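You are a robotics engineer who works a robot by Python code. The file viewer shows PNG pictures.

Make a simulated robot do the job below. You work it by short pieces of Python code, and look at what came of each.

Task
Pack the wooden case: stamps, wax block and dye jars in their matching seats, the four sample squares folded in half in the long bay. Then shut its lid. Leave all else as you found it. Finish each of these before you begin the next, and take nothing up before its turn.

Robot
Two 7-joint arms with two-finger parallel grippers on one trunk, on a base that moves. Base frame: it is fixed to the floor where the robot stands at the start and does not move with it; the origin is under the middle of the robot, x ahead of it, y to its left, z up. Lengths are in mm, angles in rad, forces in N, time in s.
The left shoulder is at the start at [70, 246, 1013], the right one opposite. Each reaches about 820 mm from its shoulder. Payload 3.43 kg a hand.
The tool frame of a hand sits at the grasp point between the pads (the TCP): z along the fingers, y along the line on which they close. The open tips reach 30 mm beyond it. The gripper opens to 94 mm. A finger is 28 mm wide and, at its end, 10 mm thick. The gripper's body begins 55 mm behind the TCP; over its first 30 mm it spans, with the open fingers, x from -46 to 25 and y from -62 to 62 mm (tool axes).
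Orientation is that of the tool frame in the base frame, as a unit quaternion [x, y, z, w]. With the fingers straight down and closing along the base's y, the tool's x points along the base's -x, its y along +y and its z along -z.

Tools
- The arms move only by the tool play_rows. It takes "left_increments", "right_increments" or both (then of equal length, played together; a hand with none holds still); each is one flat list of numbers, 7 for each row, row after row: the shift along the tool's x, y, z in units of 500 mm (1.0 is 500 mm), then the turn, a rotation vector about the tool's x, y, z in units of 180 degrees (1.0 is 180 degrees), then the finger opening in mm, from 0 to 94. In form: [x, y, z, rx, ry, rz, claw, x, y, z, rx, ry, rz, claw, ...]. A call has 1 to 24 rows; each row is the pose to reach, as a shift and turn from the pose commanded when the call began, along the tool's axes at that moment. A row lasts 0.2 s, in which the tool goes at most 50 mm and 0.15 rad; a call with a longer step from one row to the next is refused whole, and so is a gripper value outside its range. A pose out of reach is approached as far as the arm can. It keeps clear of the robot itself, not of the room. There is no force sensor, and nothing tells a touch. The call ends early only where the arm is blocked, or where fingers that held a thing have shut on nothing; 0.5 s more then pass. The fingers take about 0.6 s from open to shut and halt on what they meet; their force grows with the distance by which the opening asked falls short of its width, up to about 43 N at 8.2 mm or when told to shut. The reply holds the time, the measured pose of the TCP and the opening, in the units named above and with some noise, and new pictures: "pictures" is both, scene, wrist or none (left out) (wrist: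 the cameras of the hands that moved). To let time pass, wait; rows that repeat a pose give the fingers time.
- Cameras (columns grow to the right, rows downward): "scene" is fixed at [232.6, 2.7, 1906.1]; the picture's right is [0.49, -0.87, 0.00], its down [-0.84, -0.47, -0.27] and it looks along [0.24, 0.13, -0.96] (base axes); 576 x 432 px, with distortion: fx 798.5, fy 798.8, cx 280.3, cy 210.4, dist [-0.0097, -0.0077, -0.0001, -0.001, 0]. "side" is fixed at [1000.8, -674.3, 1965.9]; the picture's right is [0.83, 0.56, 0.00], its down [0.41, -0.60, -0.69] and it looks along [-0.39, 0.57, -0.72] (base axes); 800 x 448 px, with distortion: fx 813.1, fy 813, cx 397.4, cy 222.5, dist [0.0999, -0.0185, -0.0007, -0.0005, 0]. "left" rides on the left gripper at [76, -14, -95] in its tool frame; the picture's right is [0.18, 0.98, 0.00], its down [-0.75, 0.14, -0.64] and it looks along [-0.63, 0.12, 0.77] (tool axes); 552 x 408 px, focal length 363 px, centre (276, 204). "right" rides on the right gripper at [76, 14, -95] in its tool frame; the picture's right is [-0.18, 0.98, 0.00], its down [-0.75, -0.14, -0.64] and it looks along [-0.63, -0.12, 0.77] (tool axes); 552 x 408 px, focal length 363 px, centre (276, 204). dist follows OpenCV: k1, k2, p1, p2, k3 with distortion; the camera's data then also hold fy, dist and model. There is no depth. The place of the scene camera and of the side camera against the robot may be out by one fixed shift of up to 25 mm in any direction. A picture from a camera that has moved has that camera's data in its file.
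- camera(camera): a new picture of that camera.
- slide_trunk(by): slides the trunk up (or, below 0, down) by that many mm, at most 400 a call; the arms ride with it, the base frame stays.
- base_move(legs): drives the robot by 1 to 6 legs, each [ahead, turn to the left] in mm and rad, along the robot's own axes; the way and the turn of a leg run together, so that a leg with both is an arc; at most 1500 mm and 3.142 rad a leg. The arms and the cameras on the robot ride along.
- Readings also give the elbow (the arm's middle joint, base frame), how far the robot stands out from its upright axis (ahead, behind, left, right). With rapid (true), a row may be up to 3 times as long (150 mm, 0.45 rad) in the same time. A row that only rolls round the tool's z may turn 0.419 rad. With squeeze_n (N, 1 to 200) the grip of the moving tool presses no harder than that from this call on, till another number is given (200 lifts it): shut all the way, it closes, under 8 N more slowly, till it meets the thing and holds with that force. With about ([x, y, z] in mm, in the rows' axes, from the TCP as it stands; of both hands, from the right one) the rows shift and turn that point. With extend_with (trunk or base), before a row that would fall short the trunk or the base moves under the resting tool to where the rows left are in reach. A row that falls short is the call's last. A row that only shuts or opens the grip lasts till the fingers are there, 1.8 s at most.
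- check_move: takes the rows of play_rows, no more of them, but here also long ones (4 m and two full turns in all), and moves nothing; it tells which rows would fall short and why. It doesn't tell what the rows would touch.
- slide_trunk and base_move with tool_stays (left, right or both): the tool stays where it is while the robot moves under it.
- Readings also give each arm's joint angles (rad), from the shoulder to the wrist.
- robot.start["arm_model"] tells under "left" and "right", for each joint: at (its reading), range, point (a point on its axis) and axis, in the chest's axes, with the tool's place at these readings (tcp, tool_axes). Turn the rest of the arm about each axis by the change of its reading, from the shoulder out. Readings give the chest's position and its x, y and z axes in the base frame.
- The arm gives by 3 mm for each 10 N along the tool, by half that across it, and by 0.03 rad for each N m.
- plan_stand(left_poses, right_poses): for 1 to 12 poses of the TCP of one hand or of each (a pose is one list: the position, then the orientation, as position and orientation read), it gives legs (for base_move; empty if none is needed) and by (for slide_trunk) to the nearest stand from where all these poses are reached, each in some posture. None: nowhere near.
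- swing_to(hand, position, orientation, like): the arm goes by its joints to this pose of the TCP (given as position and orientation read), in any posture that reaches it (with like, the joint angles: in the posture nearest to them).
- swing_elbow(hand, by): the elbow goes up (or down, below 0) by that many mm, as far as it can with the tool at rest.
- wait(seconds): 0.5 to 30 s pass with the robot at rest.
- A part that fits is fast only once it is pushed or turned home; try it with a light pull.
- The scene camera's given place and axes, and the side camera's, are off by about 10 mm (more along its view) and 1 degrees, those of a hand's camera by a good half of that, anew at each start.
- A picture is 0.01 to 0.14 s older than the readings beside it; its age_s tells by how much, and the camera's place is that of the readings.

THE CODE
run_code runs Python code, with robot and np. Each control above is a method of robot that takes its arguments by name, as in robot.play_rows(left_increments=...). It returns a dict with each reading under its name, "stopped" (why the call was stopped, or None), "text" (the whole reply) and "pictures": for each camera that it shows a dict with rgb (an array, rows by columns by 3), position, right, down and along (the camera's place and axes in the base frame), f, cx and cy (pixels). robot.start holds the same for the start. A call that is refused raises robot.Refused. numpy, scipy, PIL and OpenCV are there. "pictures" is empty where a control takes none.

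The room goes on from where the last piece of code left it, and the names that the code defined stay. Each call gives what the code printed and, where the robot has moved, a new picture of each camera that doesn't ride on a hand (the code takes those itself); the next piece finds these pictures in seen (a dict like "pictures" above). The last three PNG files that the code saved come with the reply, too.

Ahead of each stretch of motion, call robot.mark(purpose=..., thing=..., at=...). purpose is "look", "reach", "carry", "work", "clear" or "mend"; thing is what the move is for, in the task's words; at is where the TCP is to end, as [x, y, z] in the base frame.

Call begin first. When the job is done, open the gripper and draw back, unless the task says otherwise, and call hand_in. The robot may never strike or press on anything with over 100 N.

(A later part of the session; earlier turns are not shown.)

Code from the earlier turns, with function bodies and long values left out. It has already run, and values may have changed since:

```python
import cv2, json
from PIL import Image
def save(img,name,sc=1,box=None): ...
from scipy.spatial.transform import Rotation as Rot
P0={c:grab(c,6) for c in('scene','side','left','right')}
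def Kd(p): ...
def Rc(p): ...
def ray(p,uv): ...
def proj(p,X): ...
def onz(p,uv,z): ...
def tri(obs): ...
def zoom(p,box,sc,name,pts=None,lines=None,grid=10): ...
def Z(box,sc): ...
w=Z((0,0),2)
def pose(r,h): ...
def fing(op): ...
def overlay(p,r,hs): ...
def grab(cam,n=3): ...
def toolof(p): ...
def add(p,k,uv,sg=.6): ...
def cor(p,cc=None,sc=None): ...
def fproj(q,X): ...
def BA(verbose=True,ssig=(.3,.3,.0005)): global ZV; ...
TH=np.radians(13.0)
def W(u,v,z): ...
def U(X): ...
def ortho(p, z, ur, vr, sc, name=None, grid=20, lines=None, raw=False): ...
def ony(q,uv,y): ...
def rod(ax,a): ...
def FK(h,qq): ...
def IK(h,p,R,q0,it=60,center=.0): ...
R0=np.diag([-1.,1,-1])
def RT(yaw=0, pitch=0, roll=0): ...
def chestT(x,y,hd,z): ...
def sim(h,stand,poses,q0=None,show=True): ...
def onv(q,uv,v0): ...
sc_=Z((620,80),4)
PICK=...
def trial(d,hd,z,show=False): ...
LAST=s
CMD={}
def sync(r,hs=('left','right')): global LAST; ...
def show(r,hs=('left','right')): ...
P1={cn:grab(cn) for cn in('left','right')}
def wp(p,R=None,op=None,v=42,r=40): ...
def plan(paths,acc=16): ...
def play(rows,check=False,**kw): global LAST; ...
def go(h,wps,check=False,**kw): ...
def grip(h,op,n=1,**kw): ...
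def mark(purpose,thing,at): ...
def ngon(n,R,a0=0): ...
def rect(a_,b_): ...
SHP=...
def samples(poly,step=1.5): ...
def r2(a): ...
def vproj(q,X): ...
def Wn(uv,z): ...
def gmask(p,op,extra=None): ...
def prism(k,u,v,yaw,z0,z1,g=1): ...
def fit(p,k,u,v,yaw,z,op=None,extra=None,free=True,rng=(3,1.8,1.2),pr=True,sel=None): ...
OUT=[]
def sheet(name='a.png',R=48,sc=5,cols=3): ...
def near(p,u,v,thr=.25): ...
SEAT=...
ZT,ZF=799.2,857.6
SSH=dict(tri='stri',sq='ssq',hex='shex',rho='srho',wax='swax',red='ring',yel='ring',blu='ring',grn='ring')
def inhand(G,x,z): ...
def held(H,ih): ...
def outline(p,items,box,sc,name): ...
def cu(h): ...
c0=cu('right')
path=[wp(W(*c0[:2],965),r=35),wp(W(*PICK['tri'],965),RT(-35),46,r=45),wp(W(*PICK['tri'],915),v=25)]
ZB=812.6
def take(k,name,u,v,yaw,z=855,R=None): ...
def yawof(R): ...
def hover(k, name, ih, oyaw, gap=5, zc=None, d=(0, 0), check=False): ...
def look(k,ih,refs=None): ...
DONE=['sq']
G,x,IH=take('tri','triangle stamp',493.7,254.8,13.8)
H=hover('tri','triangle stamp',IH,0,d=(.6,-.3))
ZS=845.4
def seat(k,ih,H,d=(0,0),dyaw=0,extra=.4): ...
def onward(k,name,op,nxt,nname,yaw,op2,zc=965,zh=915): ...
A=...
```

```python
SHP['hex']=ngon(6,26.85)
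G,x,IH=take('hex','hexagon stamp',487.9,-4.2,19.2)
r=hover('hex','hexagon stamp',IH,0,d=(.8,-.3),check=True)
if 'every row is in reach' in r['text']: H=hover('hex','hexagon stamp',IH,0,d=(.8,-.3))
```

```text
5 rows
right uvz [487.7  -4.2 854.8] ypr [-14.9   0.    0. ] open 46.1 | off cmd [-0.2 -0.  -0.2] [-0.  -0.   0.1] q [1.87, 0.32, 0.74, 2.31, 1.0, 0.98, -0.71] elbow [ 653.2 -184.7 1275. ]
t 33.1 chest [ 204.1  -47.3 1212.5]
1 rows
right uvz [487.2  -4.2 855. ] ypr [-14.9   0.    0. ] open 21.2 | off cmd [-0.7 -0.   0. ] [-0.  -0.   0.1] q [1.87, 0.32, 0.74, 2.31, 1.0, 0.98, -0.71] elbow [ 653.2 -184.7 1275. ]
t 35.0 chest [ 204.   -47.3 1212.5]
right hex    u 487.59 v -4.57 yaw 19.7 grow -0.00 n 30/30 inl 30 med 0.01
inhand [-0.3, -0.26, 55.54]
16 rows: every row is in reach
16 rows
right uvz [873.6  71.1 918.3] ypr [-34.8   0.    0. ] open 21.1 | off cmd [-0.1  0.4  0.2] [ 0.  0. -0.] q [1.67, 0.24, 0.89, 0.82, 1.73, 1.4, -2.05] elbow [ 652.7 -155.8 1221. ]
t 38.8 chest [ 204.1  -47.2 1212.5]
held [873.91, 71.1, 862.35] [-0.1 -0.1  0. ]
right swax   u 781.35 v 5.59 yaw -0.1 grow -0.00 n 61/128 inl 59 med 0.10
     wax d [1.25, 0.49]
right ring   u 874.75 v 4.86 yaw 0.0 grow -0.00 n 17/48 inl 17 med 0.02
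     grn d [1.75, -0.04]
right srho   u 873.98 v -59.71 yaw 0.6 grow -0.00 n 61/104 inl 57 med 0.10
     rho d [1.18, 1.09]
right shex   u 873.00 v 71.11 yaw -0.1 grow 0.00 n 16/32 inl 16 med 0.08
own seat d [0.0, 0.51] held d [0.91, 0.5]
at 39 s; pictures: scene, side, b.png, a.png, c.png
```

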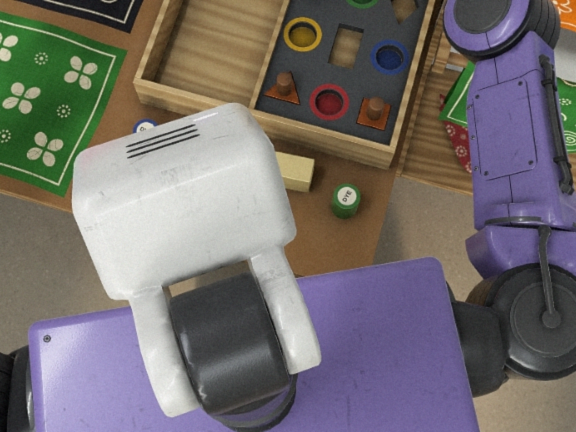

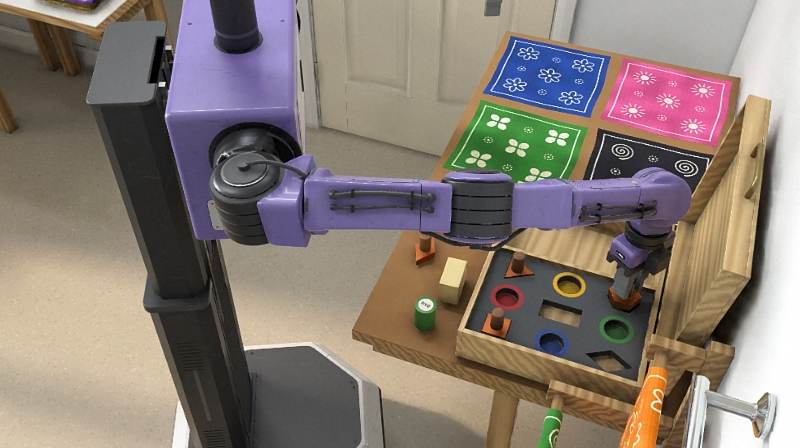

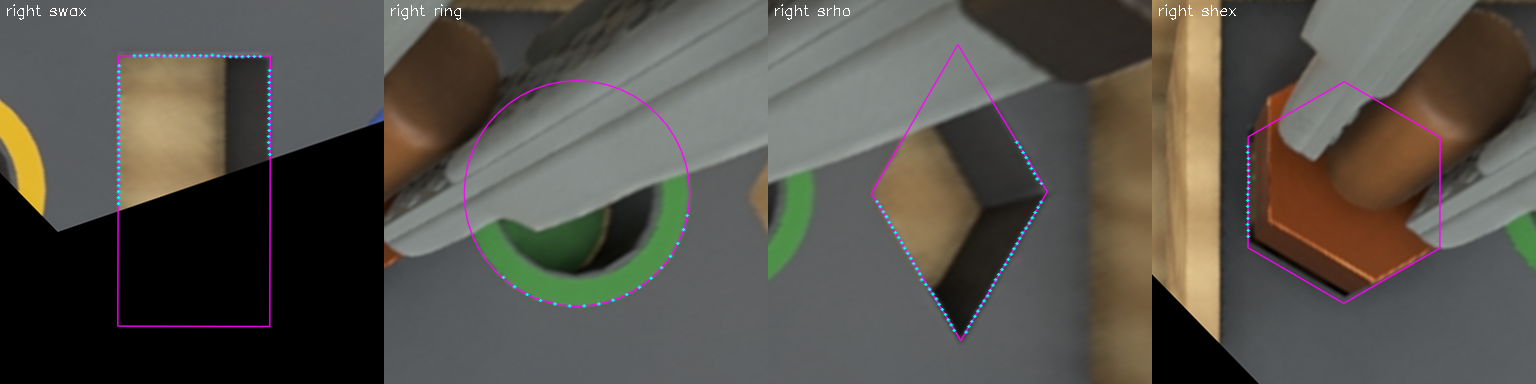

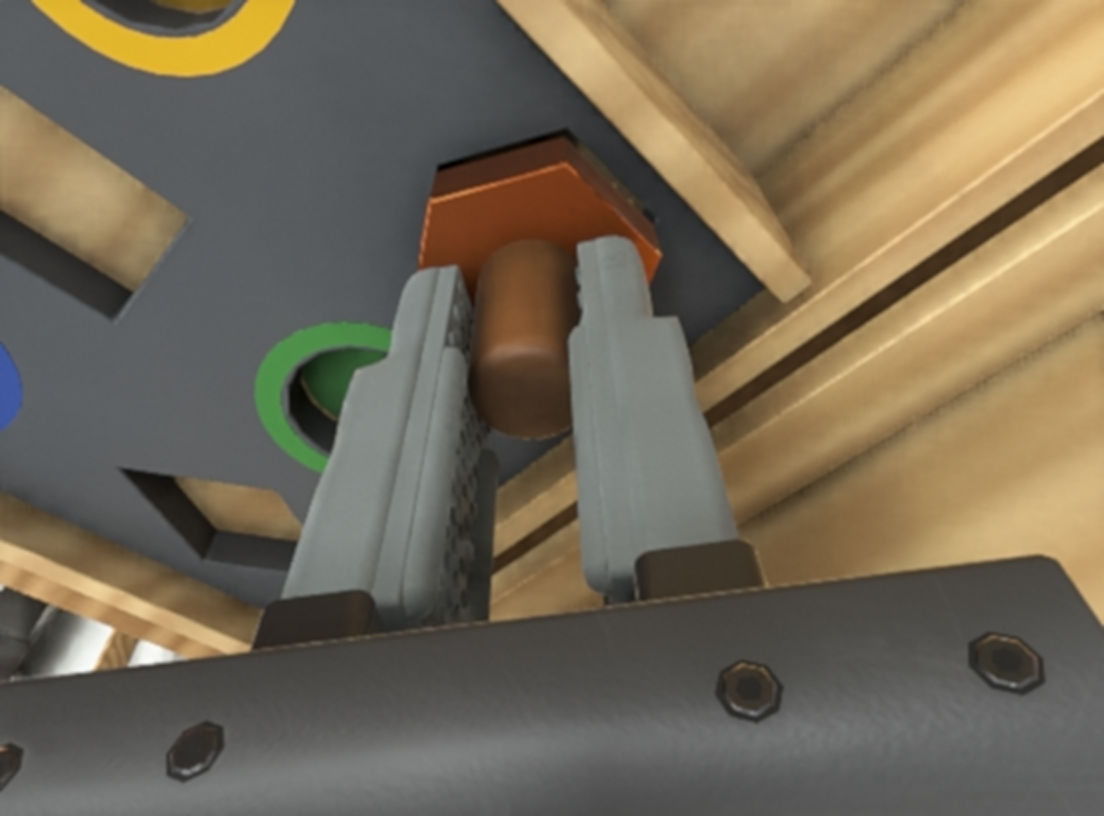

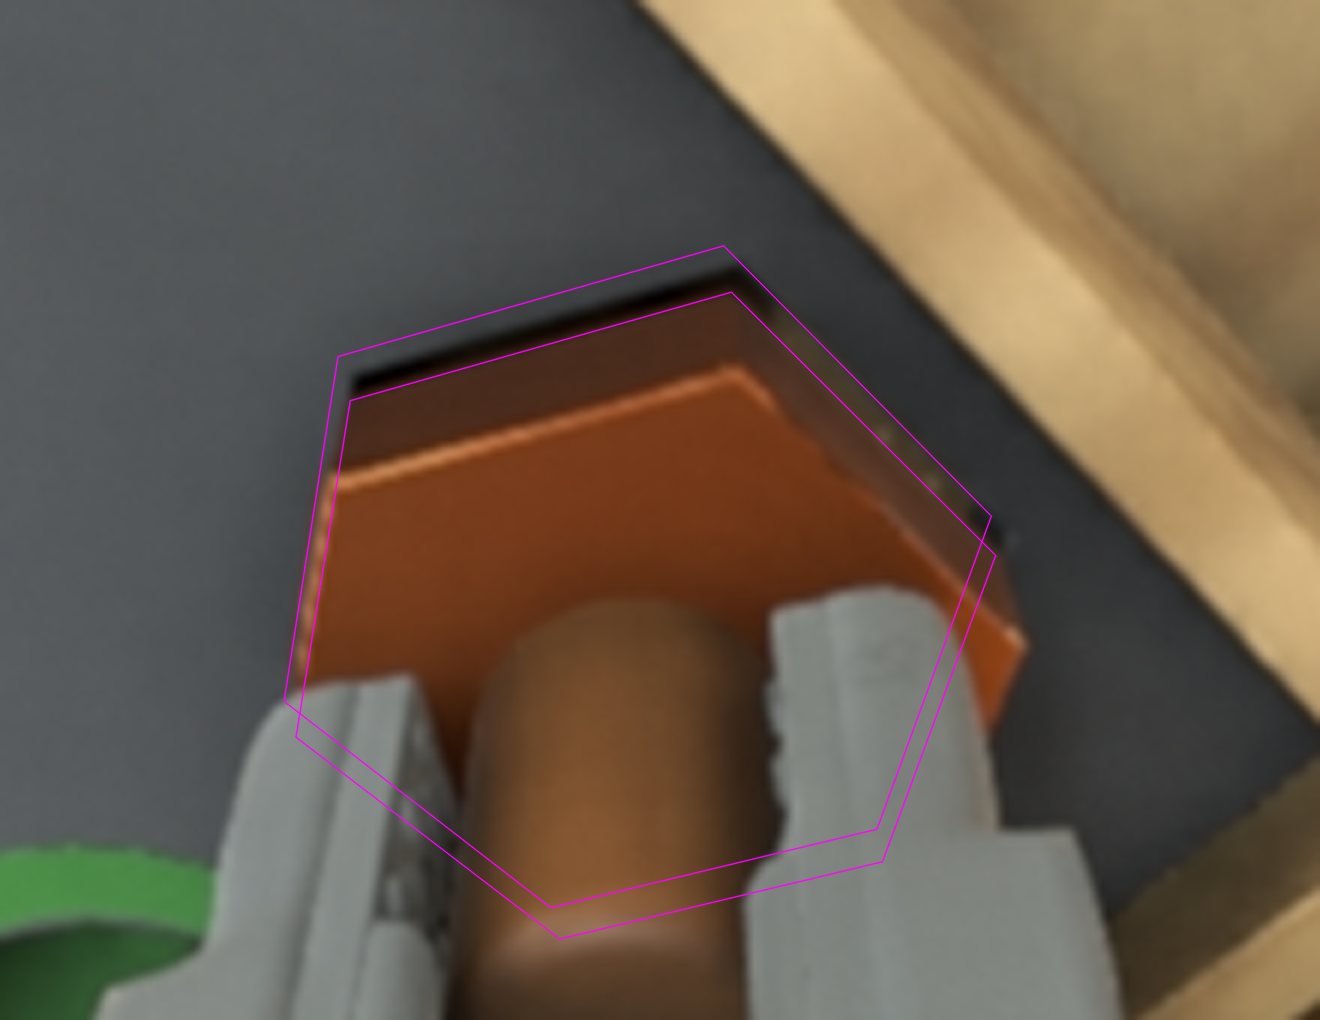

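```python
y=fit(H,'shex',874.4,71.1,0,ZF,21,None,free=False,sel=near(H,*SEAT['hex'],.15),rng=(.8,.7)); OUT.clear()
X,e=tri([(cor(P1['right']),w(57,330)),(cor(P0['side']),sc_(137,1016))]); print('rack upper arm corner',U(X),e)
dd=y[:2]-held(H,IH)[0][:2]; print(dd)
if np.abs(dd-[.5,0]).max()<.5 and seat('hex',IH,H,dd):
    PICK['rho']=(507.3,98.4)
    A=onward('hex','hexagon stamp',32,'rho','diamond stamp',20,46)
    x=fit(A,'rho',*PICK['rho'],82.3,ZB,46,[prism('knob',*PICK['rho'],0,ZB,849.2)]); sheet('b.png')
```

```text
right shex   u 874.74 v 71.11 yaw -0.3 grow -0.00 n 32/32 inl 32 med 0.01
rack upper arm corner [ 907.3 -117.5 1016.7] [8.2, 8.2]
[0.8 0. ]
4 rows
right uvz [874.7  70.4 901.1] ypr [-34.8   0.    0. ] open 21.1 | off cmd [ 0.1 -0.2  0.3] [-0. -0. -0.] q [1.62, 0.22, 0.89, 0.77, 1.73, 1.38, -2.06] elbow [ 651.6 -151.5 1209.1]
t 39.9 chest [ 204.1  -47.3 1212.5]
seated? [875.   70.5 845.3] [-0.1 -0.1  0. ]
knob change 3.6
1 rows
right uvz [874.4  70.4 900.8] ypr [-34.8  -0.1   0. ] open 32.1 | off cmd [-0.2 -0.3  0. ] [-0.  -0.1 -0. ] q [1.62, 0.22, 0.89, 0.77, 1.73, 1.38, -2.06] elbow [ 651.6 -151.5 1209.1]
t 40.4 chest [ 204.   -47.3 1212.5]
14 rows: every row is in reach
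14 rows
right uvz [506.7  98.4 914.5] ypr [19.8 -0.1 -0. ] open 46.1 | off cmd [-0.6  0.  -0.5] [ 0.  -0.1 -0.2] q [1.96, 0.16, 0.94, 2.05, 1.41, 1.07, -1.61] elbow [ 631.5 -140.7 1305. ]
t 43.8 chest [ 203.8  -47.3 1212.6]
right rho    u 507.16 v 98.31 yaw 82.5 grow 0.21 n 79/100 inl 79 med 0.02
at 44 s; pictures: scene, side, c.png, a.png, b.png
```

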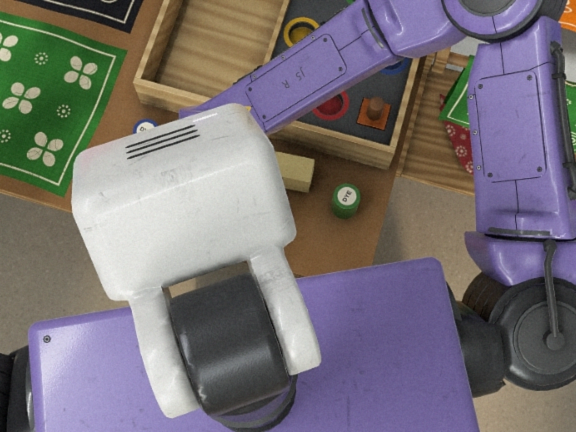

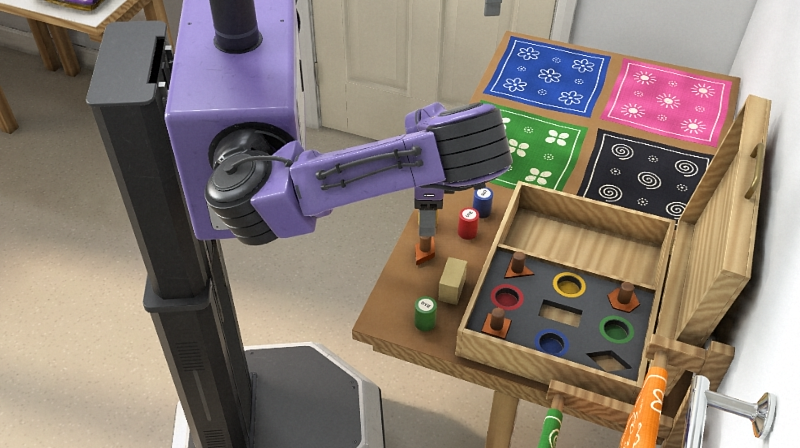

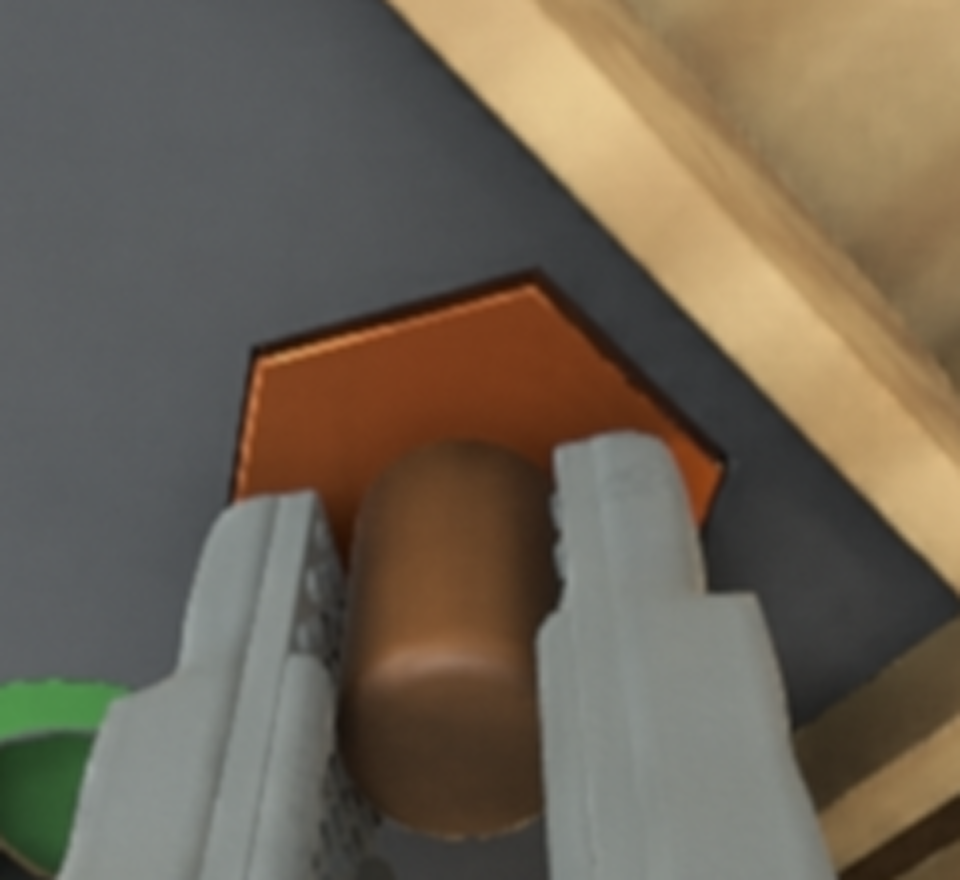

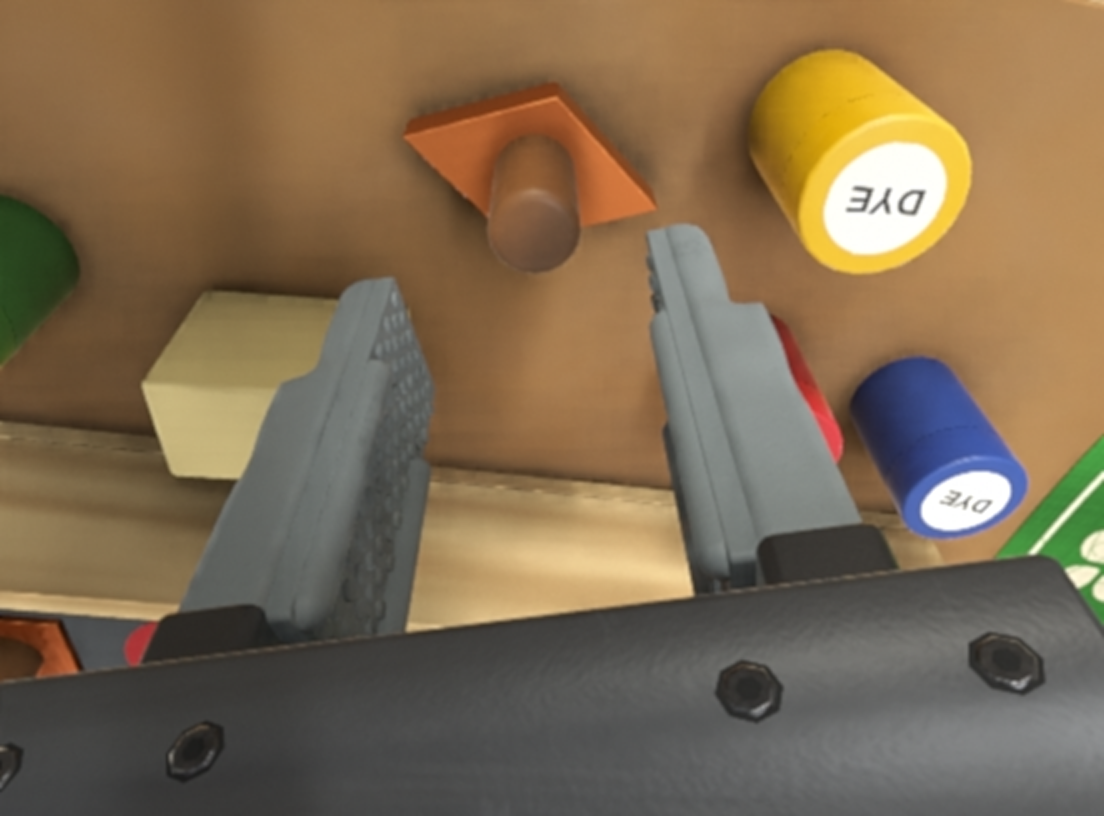

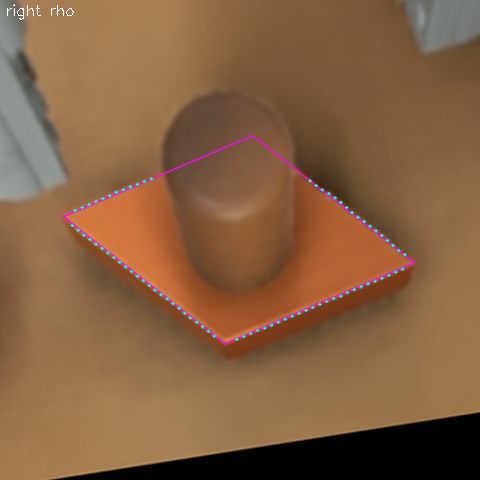

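```python
zoom(P1['right'],(0,120,130,300),6,'a.png'); zoom(P0['side'],(630,320,750,440),8,'b.png')
ims=[ortho(p,z,(780,1030),(-260,-40),2.2) for z in(1000,1030) for p in(P1['right'],P0['side'])]
Image.fromarray(np.vstack([np.hstack(ims[:2]),np.hstack(ims[2:])])).save('c.png')
```

```text
at 44 s; pictures: a.png, b.png, c.png
```

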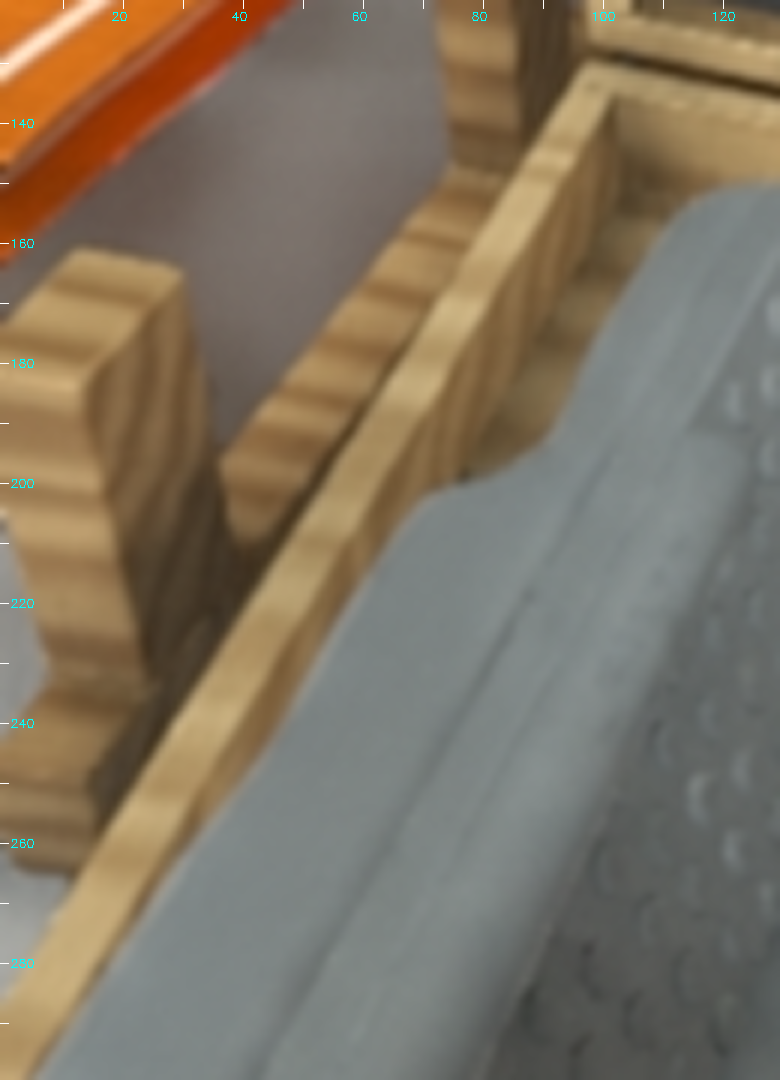

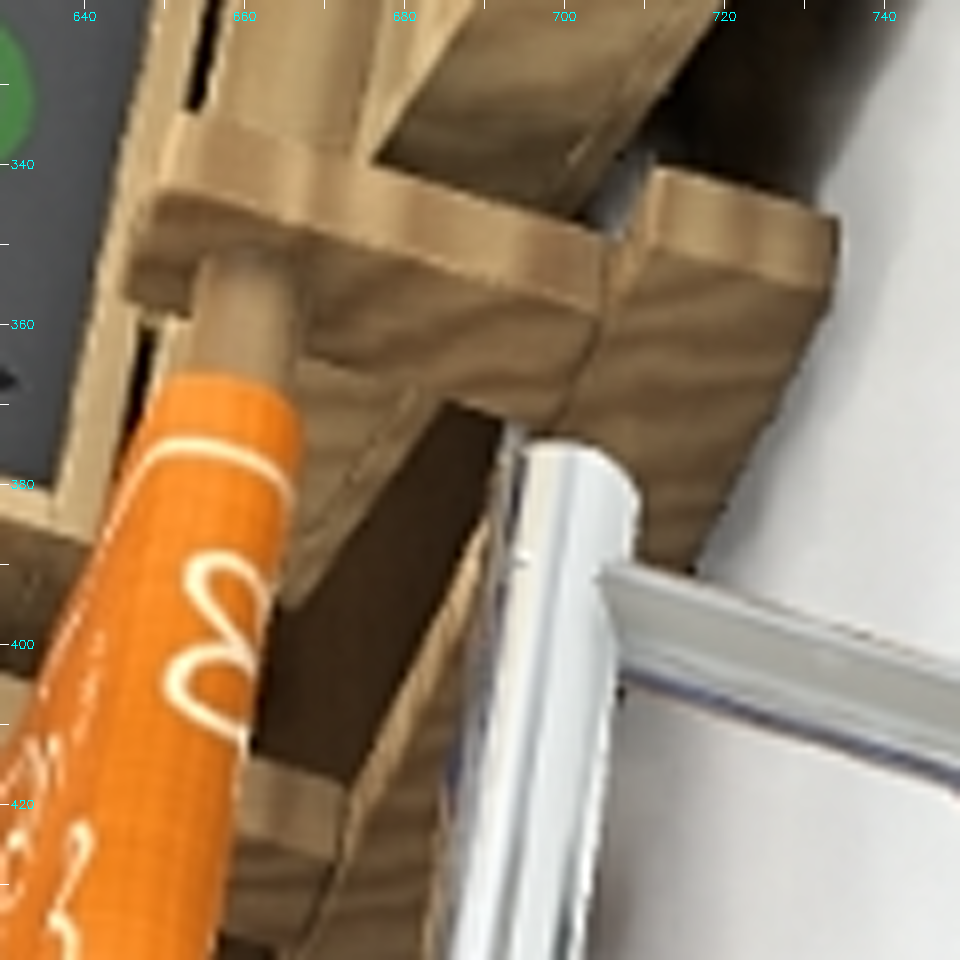

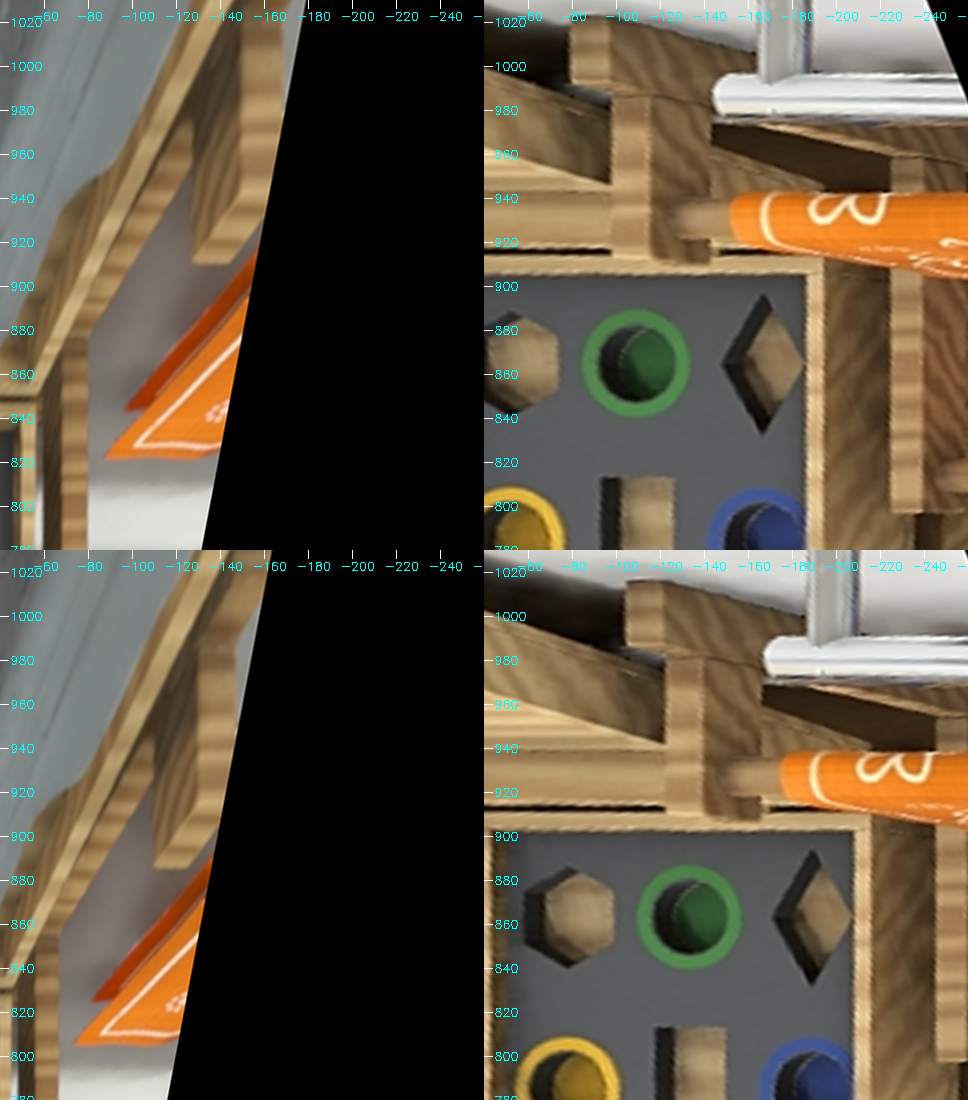

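```python
SHP['rho']=np.array([[35.7,0],[0,21.2],[-35.7,0],[0,-21.2]])
def look2(k,ih,H,d):
    y=fit(H,SSH[k],*(np.array(SEAT[k])+d),0,ZF,LAST['right_opening'],None,free=False,sel=near(H,*SEAT[k],.15),rng=(.9,.7,.7)); OUT.clear()
    X,e=held(H,ih); dd=y[:2]-X[:2]; print('to go',dd.round(2).tolist(),'yaw',round(y[2]-e[0],2)); return dd,y[2]-e[0]
G,x,IH=take('rho','diamond stamp',507.5,98.3,82.5)
r=hover('rho','diamond stamp',IH,0,d=(1.6,0),check=True)
if 'every row is in reach' in r['text']:
    H=hover('rho','diamond stamp',IH,0,d=(1.6,0)); look2('rho',IH,H,(1.5,-.3))
```

```text
5 rows
right uvz [507.4  98.6 854.9] ypr [19.8 -0.1 -0.1] open 46.1 | off cmd [-0.1  0.3 -0.1] [-0.1 -0.1 -0.2] q [1.83, 0.09, 0.86, 1.96, 1.31, 0.99, -1.53] elbow [ 633.3 -119.5 1267. ]
t 45.1 chest [ 204.   -47.1 1212.6]
1 rows
right uvz [507.1  98.1 855.1] ypr [19.6 -0.1 -0.1] open 21.1 | off cmd [-0.4 -0.2  0.1] [-0.1 -0.1 -0.4] q [1.83, 0.09, 0.86, 1.96, 1.31, 0.99, -1.53] elbow [ 633.3 -119.5 1268. ]
t 46.9 chest [ 203.9  -47.3 1212.6]
right rho    u 507.63 v 97.57 yaw 82.5 grow -0.00 n 37/50 inl 37 med 0.01
inhand [-0.44, -0.32, 55.69]
17 rows: every row is in reach
17 rows
right uvz [874.6 -60.5 918. ] ypr [-62.9   0.   -0.3] open 21.0 | off cmd [ 0.1 -0.2 -0.3] [-0.2  0.2 -0.1] q [1.84, 0.62, 0.78, 1.24, 1.68, 1.26, -1.53] elbow [ 660.1 -270.4 1257. ]
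t 50.7 chest [ 204.3  -47.5 1212.6]
held [874.78, -60.5, 862.07] [-0.2  0.1  0.1]
right ring   u 781.25 v -61.05 yaw 0.0 grow -0.00 n 26/48 inl 26 med 0.10
     blu d [1.15, -0.55]
right srho   u 874.39 v -60.84 yaw -0.4 grow -0.00 n 39/52 inl 38 med 0.08
own seat d [1.59, -0.04] held d [1.98, 0.3]
right srho   u 874.39 v -60.85 yaw -0.4 grow 0.00 n 39/52 inl 38 med 0.08
to go [-0.39, -0.35] yaw -0.2
at 51 s; pictures: scene, side, b.png, a.png, c.png
```

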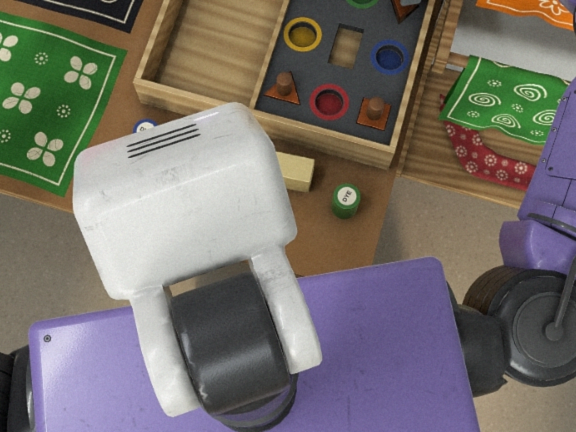

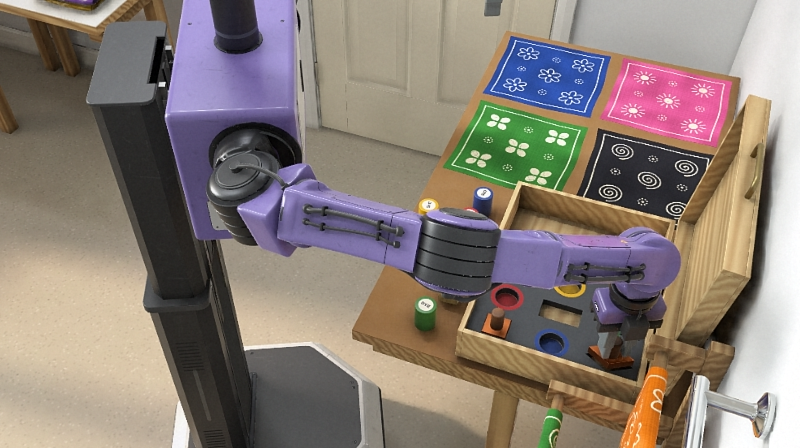

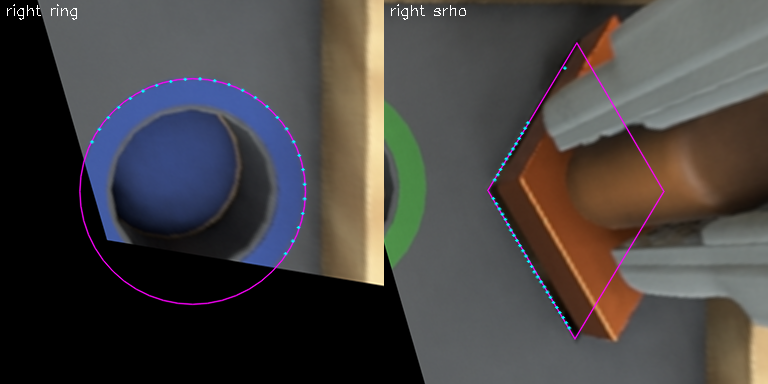

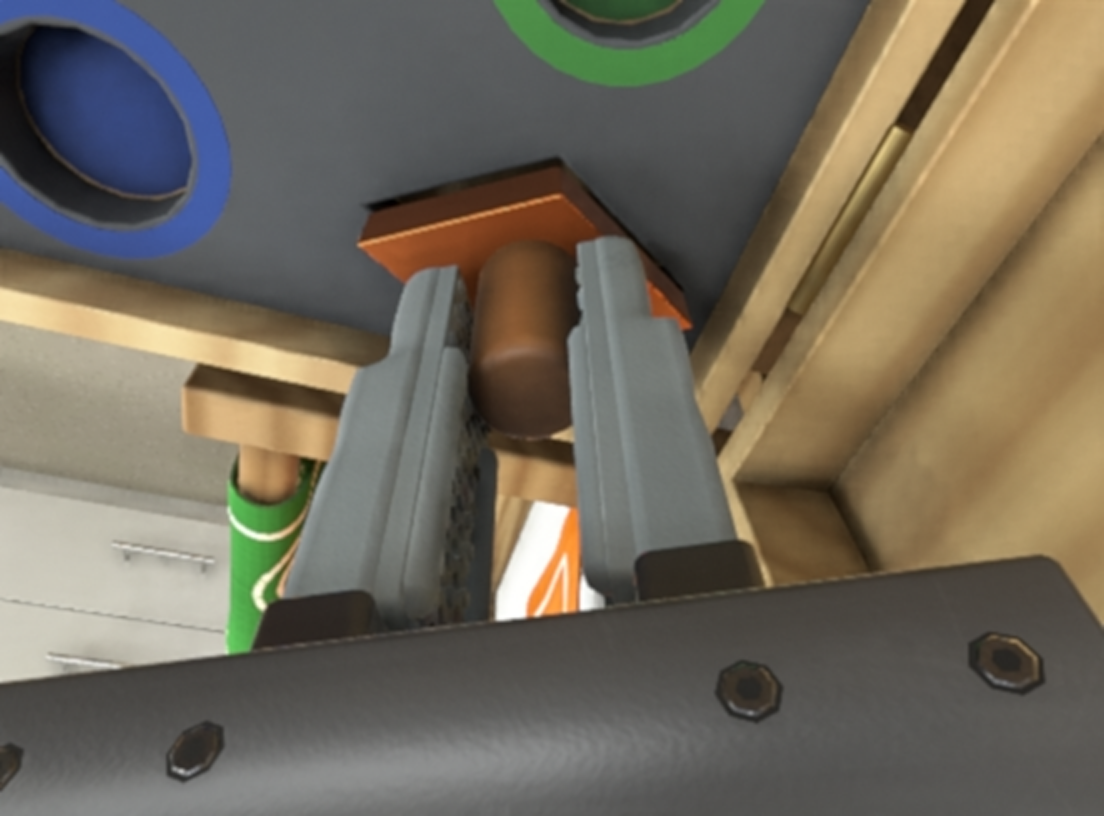

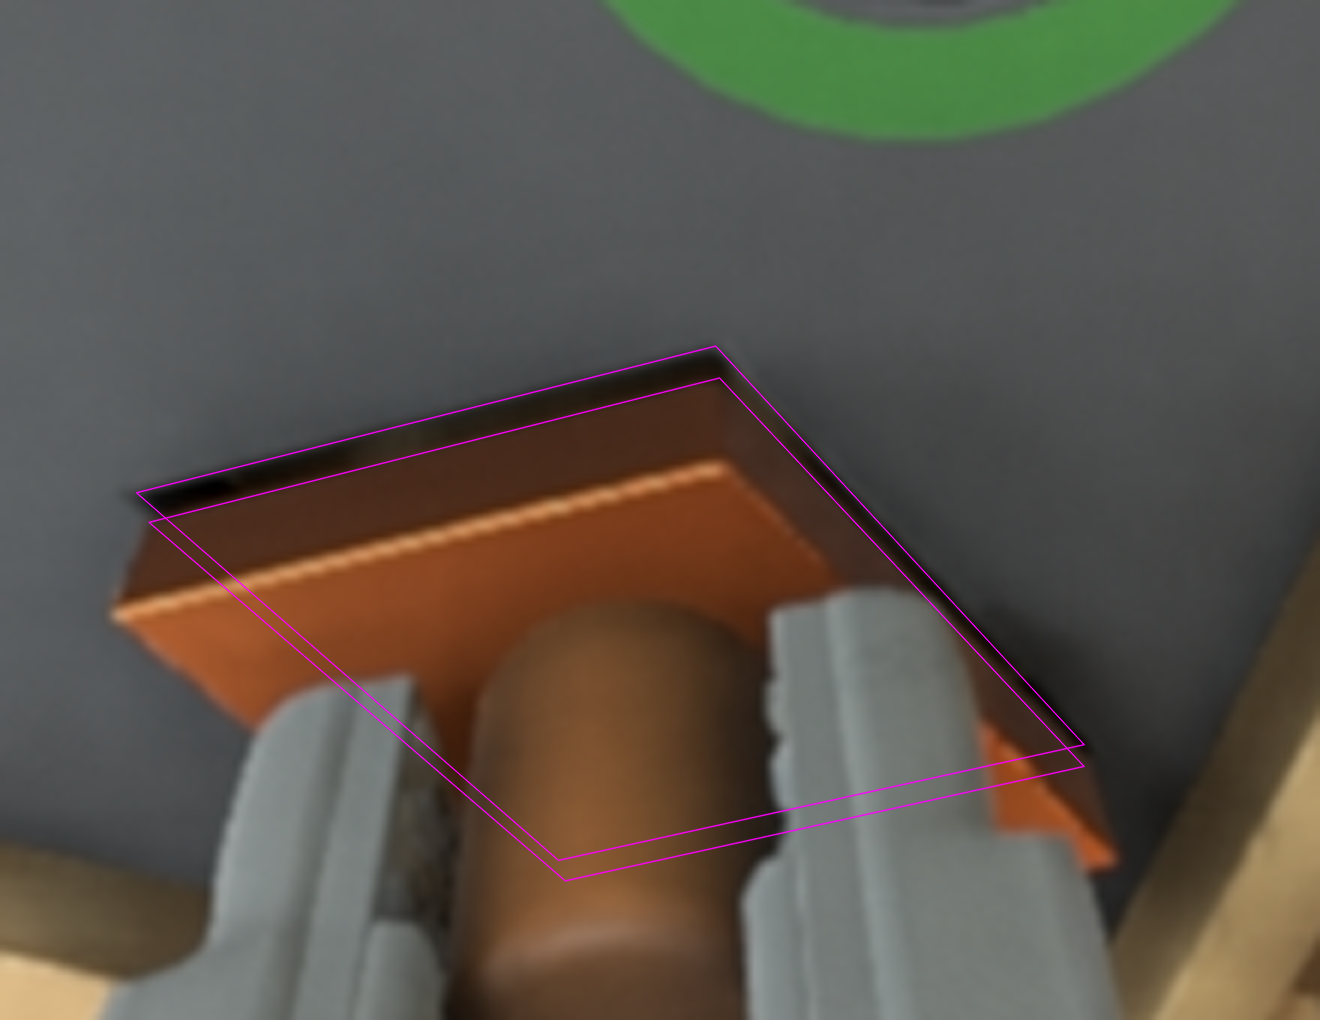

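```python
if seat('rho',IH,H,(-.4,-.3),-.1):
    A=onward('rho','diamond stamp',32,'wax','wax block',-86.2,48,zh=920)
    x=fit(A,'wax',*PICK['wax'],93.8,847.2,48); sheet('b.png')
```

```text
4 rows
right uvz [874.4 -61.  901.6] ypr [-62.9   0.   -0.3] open 21.0 | off cmd [ 0.3 -0.4  0.4] [-0.2  0.2 -0. ] q [1.8, 0.62, 0.78, 1.23, 1.68, 1.23, -1.52] elbow [ 661.7 -267.7 1248. ]
t 51.9 chest [ 204.3  -47.5 1212.6]
seated? [874.5 -61.  845.6] [-0.1  0.1  0. ]
knob change 3.0
1 rows
right uvz [873.5 -61.  901.4] ypr [-62.9   0.   -0.3] open 32.0 | off cmd [-0.6 -0.5  0.2] [-0.2  0.2 -0. ] q [1.8, 0.62, 0.78, 1.23, 1.68, 1.23, -1.52] elbow [ 661.7 -267.7 1248. ]
t 52.5 chest [ 204.   -47.4 1212.6]
12 rows: every row is in reach
12 rows
right uvz [581.2  34.  919.7] ypr [-86.2  -0.2   0.1] open 48.0 | off cmd [-1.   0.  -0.3] [-0.1 -0.2  0. ] q [2.02, 0.44, 0.81, 2.12, 1.39, 1.06, 0.01] elbow [ 647.1 -224.2 1314. ]
t 55.4 chest [ 203.9  -47.3 1213.3]
right wax    u 582.53 v 33.90 yaw 93.7 grow 0.11 n 124/124 inl 124 med 0.10
at 55 s; pictures: scene, side, c.png, a.png, b.png
```

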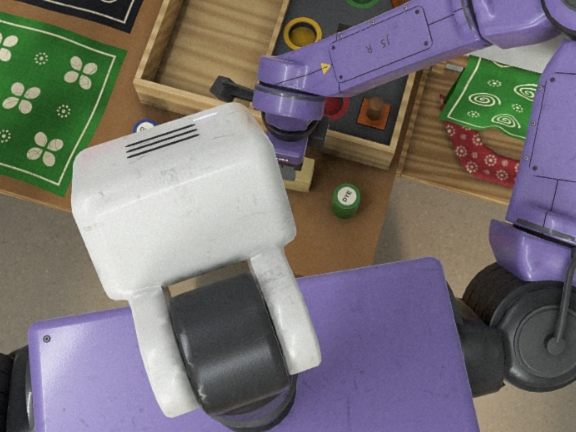

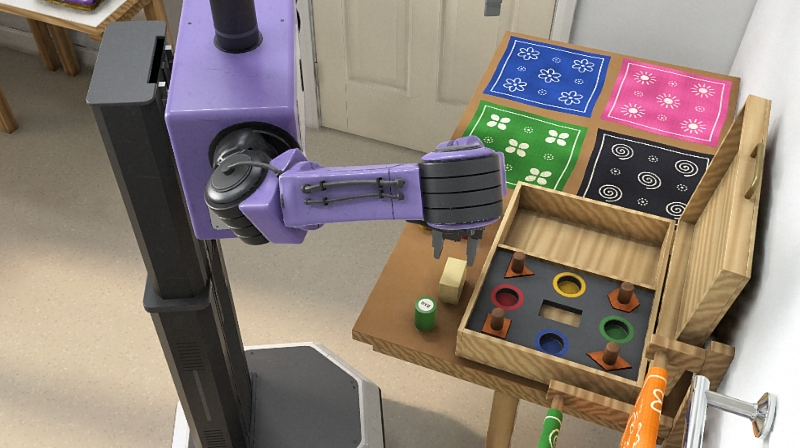

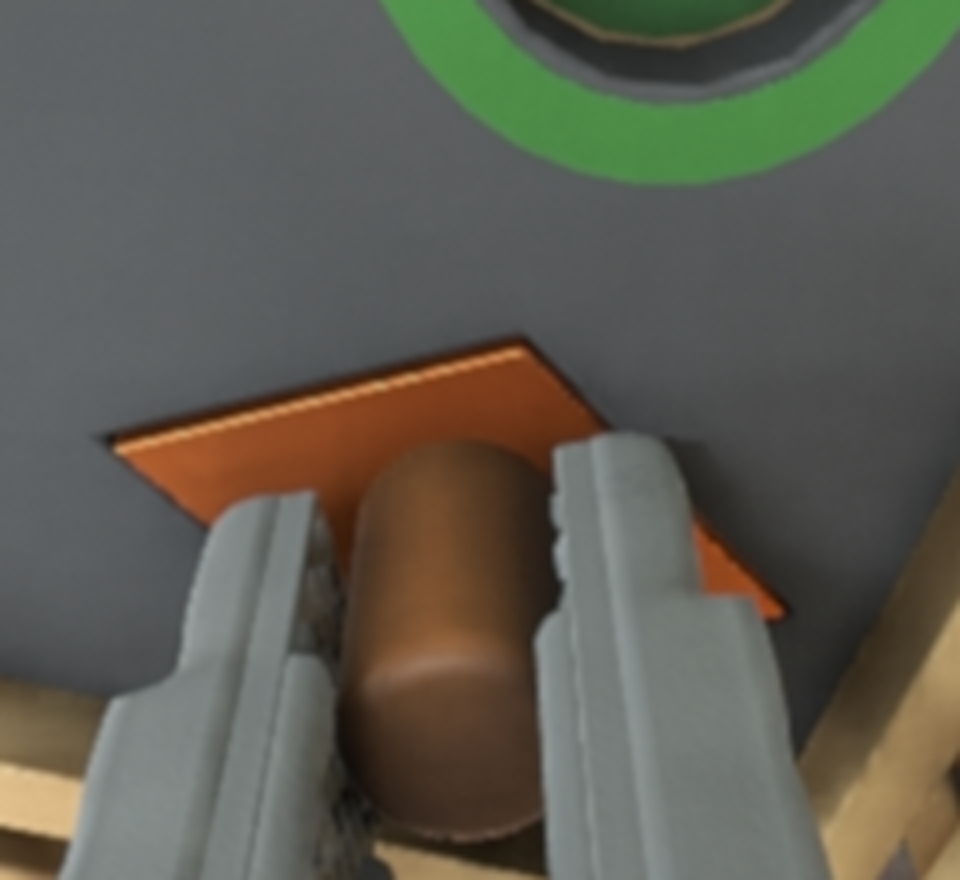

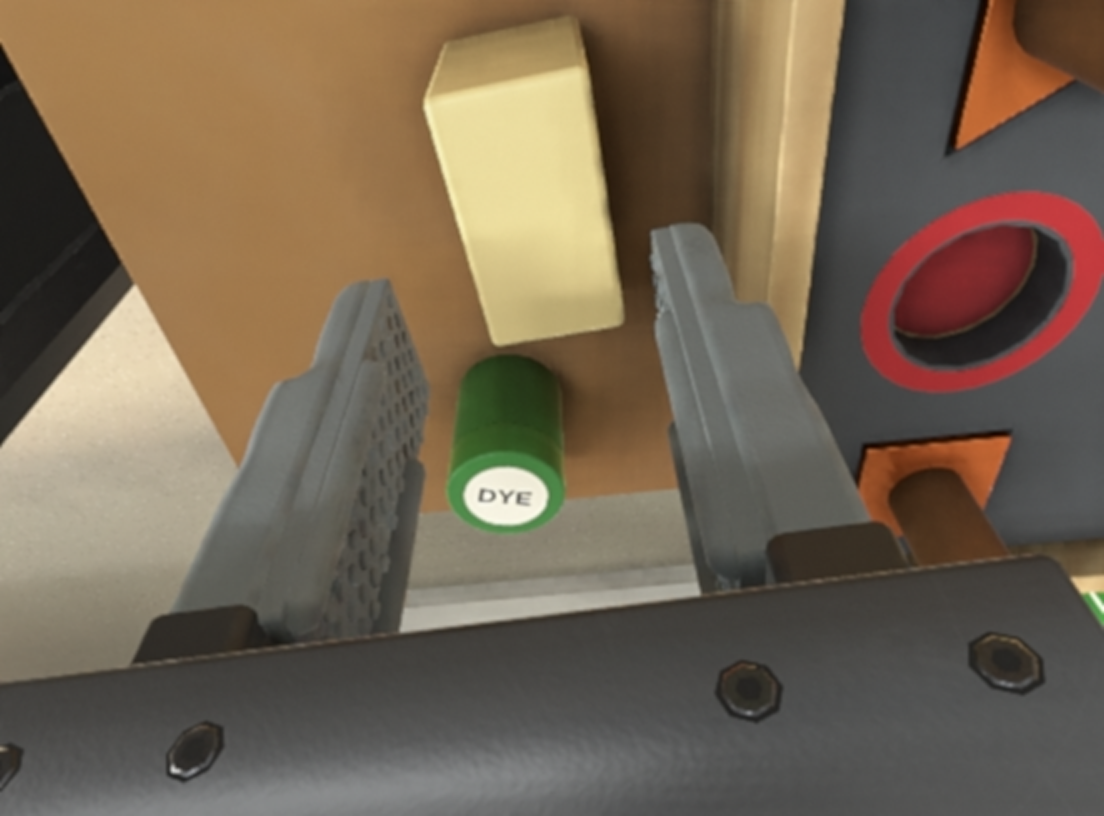

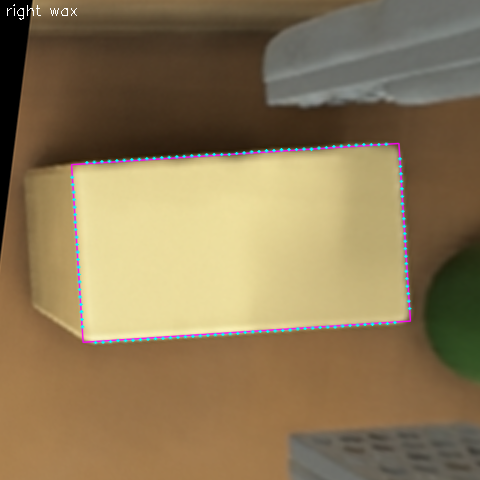

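```python
SHP['wax']=rect(65.9,35.9)
mark('reach','wax block',W(582.5,33.9,855))
go('right',[wp(W(582.9,33.9,890),RT(-86.3),v=25,r=12),wp(W(582.9,33.9,855),v=18)]); grip('right',0,squeeze_n=15)
G=grab('right'); op=LAST['right_opening']
x=fit(G,'wax',582.5,33.9,93.7,847.2,op,free=False,rng=(1.5,1))
xb=fit(G,'wax',x[0],x[1],x[2],ZT,op,free=False,sel=near(G,582,34,.3),rng=(1.5,1)); sheet('d.png')
print('grip pic');IH=inhand(G,[(x[0]),(x[1]+xb[1])/2,x[2]],ZT); print(IH[0].round(2).tolist())
save(G['rgb'],'a.png',2)
```

```text
5 rows
right uvz [582.1  33.9 855. ] ypr [-86.2  -0.2   0.1] open 48.0 | off cmd [-0.8  0.   0. ] [-0.1 -0.2  0.1] q [1.87, 0.38, 0.75, 2.03, 1.27, 0.96, 0.11] elbow [ 655.7 -200.6 1274. ]
t 56.9 chest [ 203.9  -47.3 1213.3]
1 rows
right uvz [582.3  34.3 855.4] ypr [-86.2  -0.2   0.1] open 35.8 | off cmd [-0.6  0.4  0.4] [-0.1 -0.2  0.1] q [1.87, 0.38, 0.75, 2.03, 1.27, 0.96, 0.1] elbow [ 655.7 -200.6 1274. ]
t 58.2 chest [ 204.1  -47.3 1213.2]
right wax    u 583.39 v 33.89 yaw 93.7 grow -0.00 n 50/124 inl 50 med 0.17
right wax    u 583.41 v 33.46 yaw 93.9 grow -0.00 n 21/21 inl 21 med 0.00
grip pic
[-0.98, -0.05, 55.79]
at 58 s; pictures: scene, side, d.png, a.png
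```

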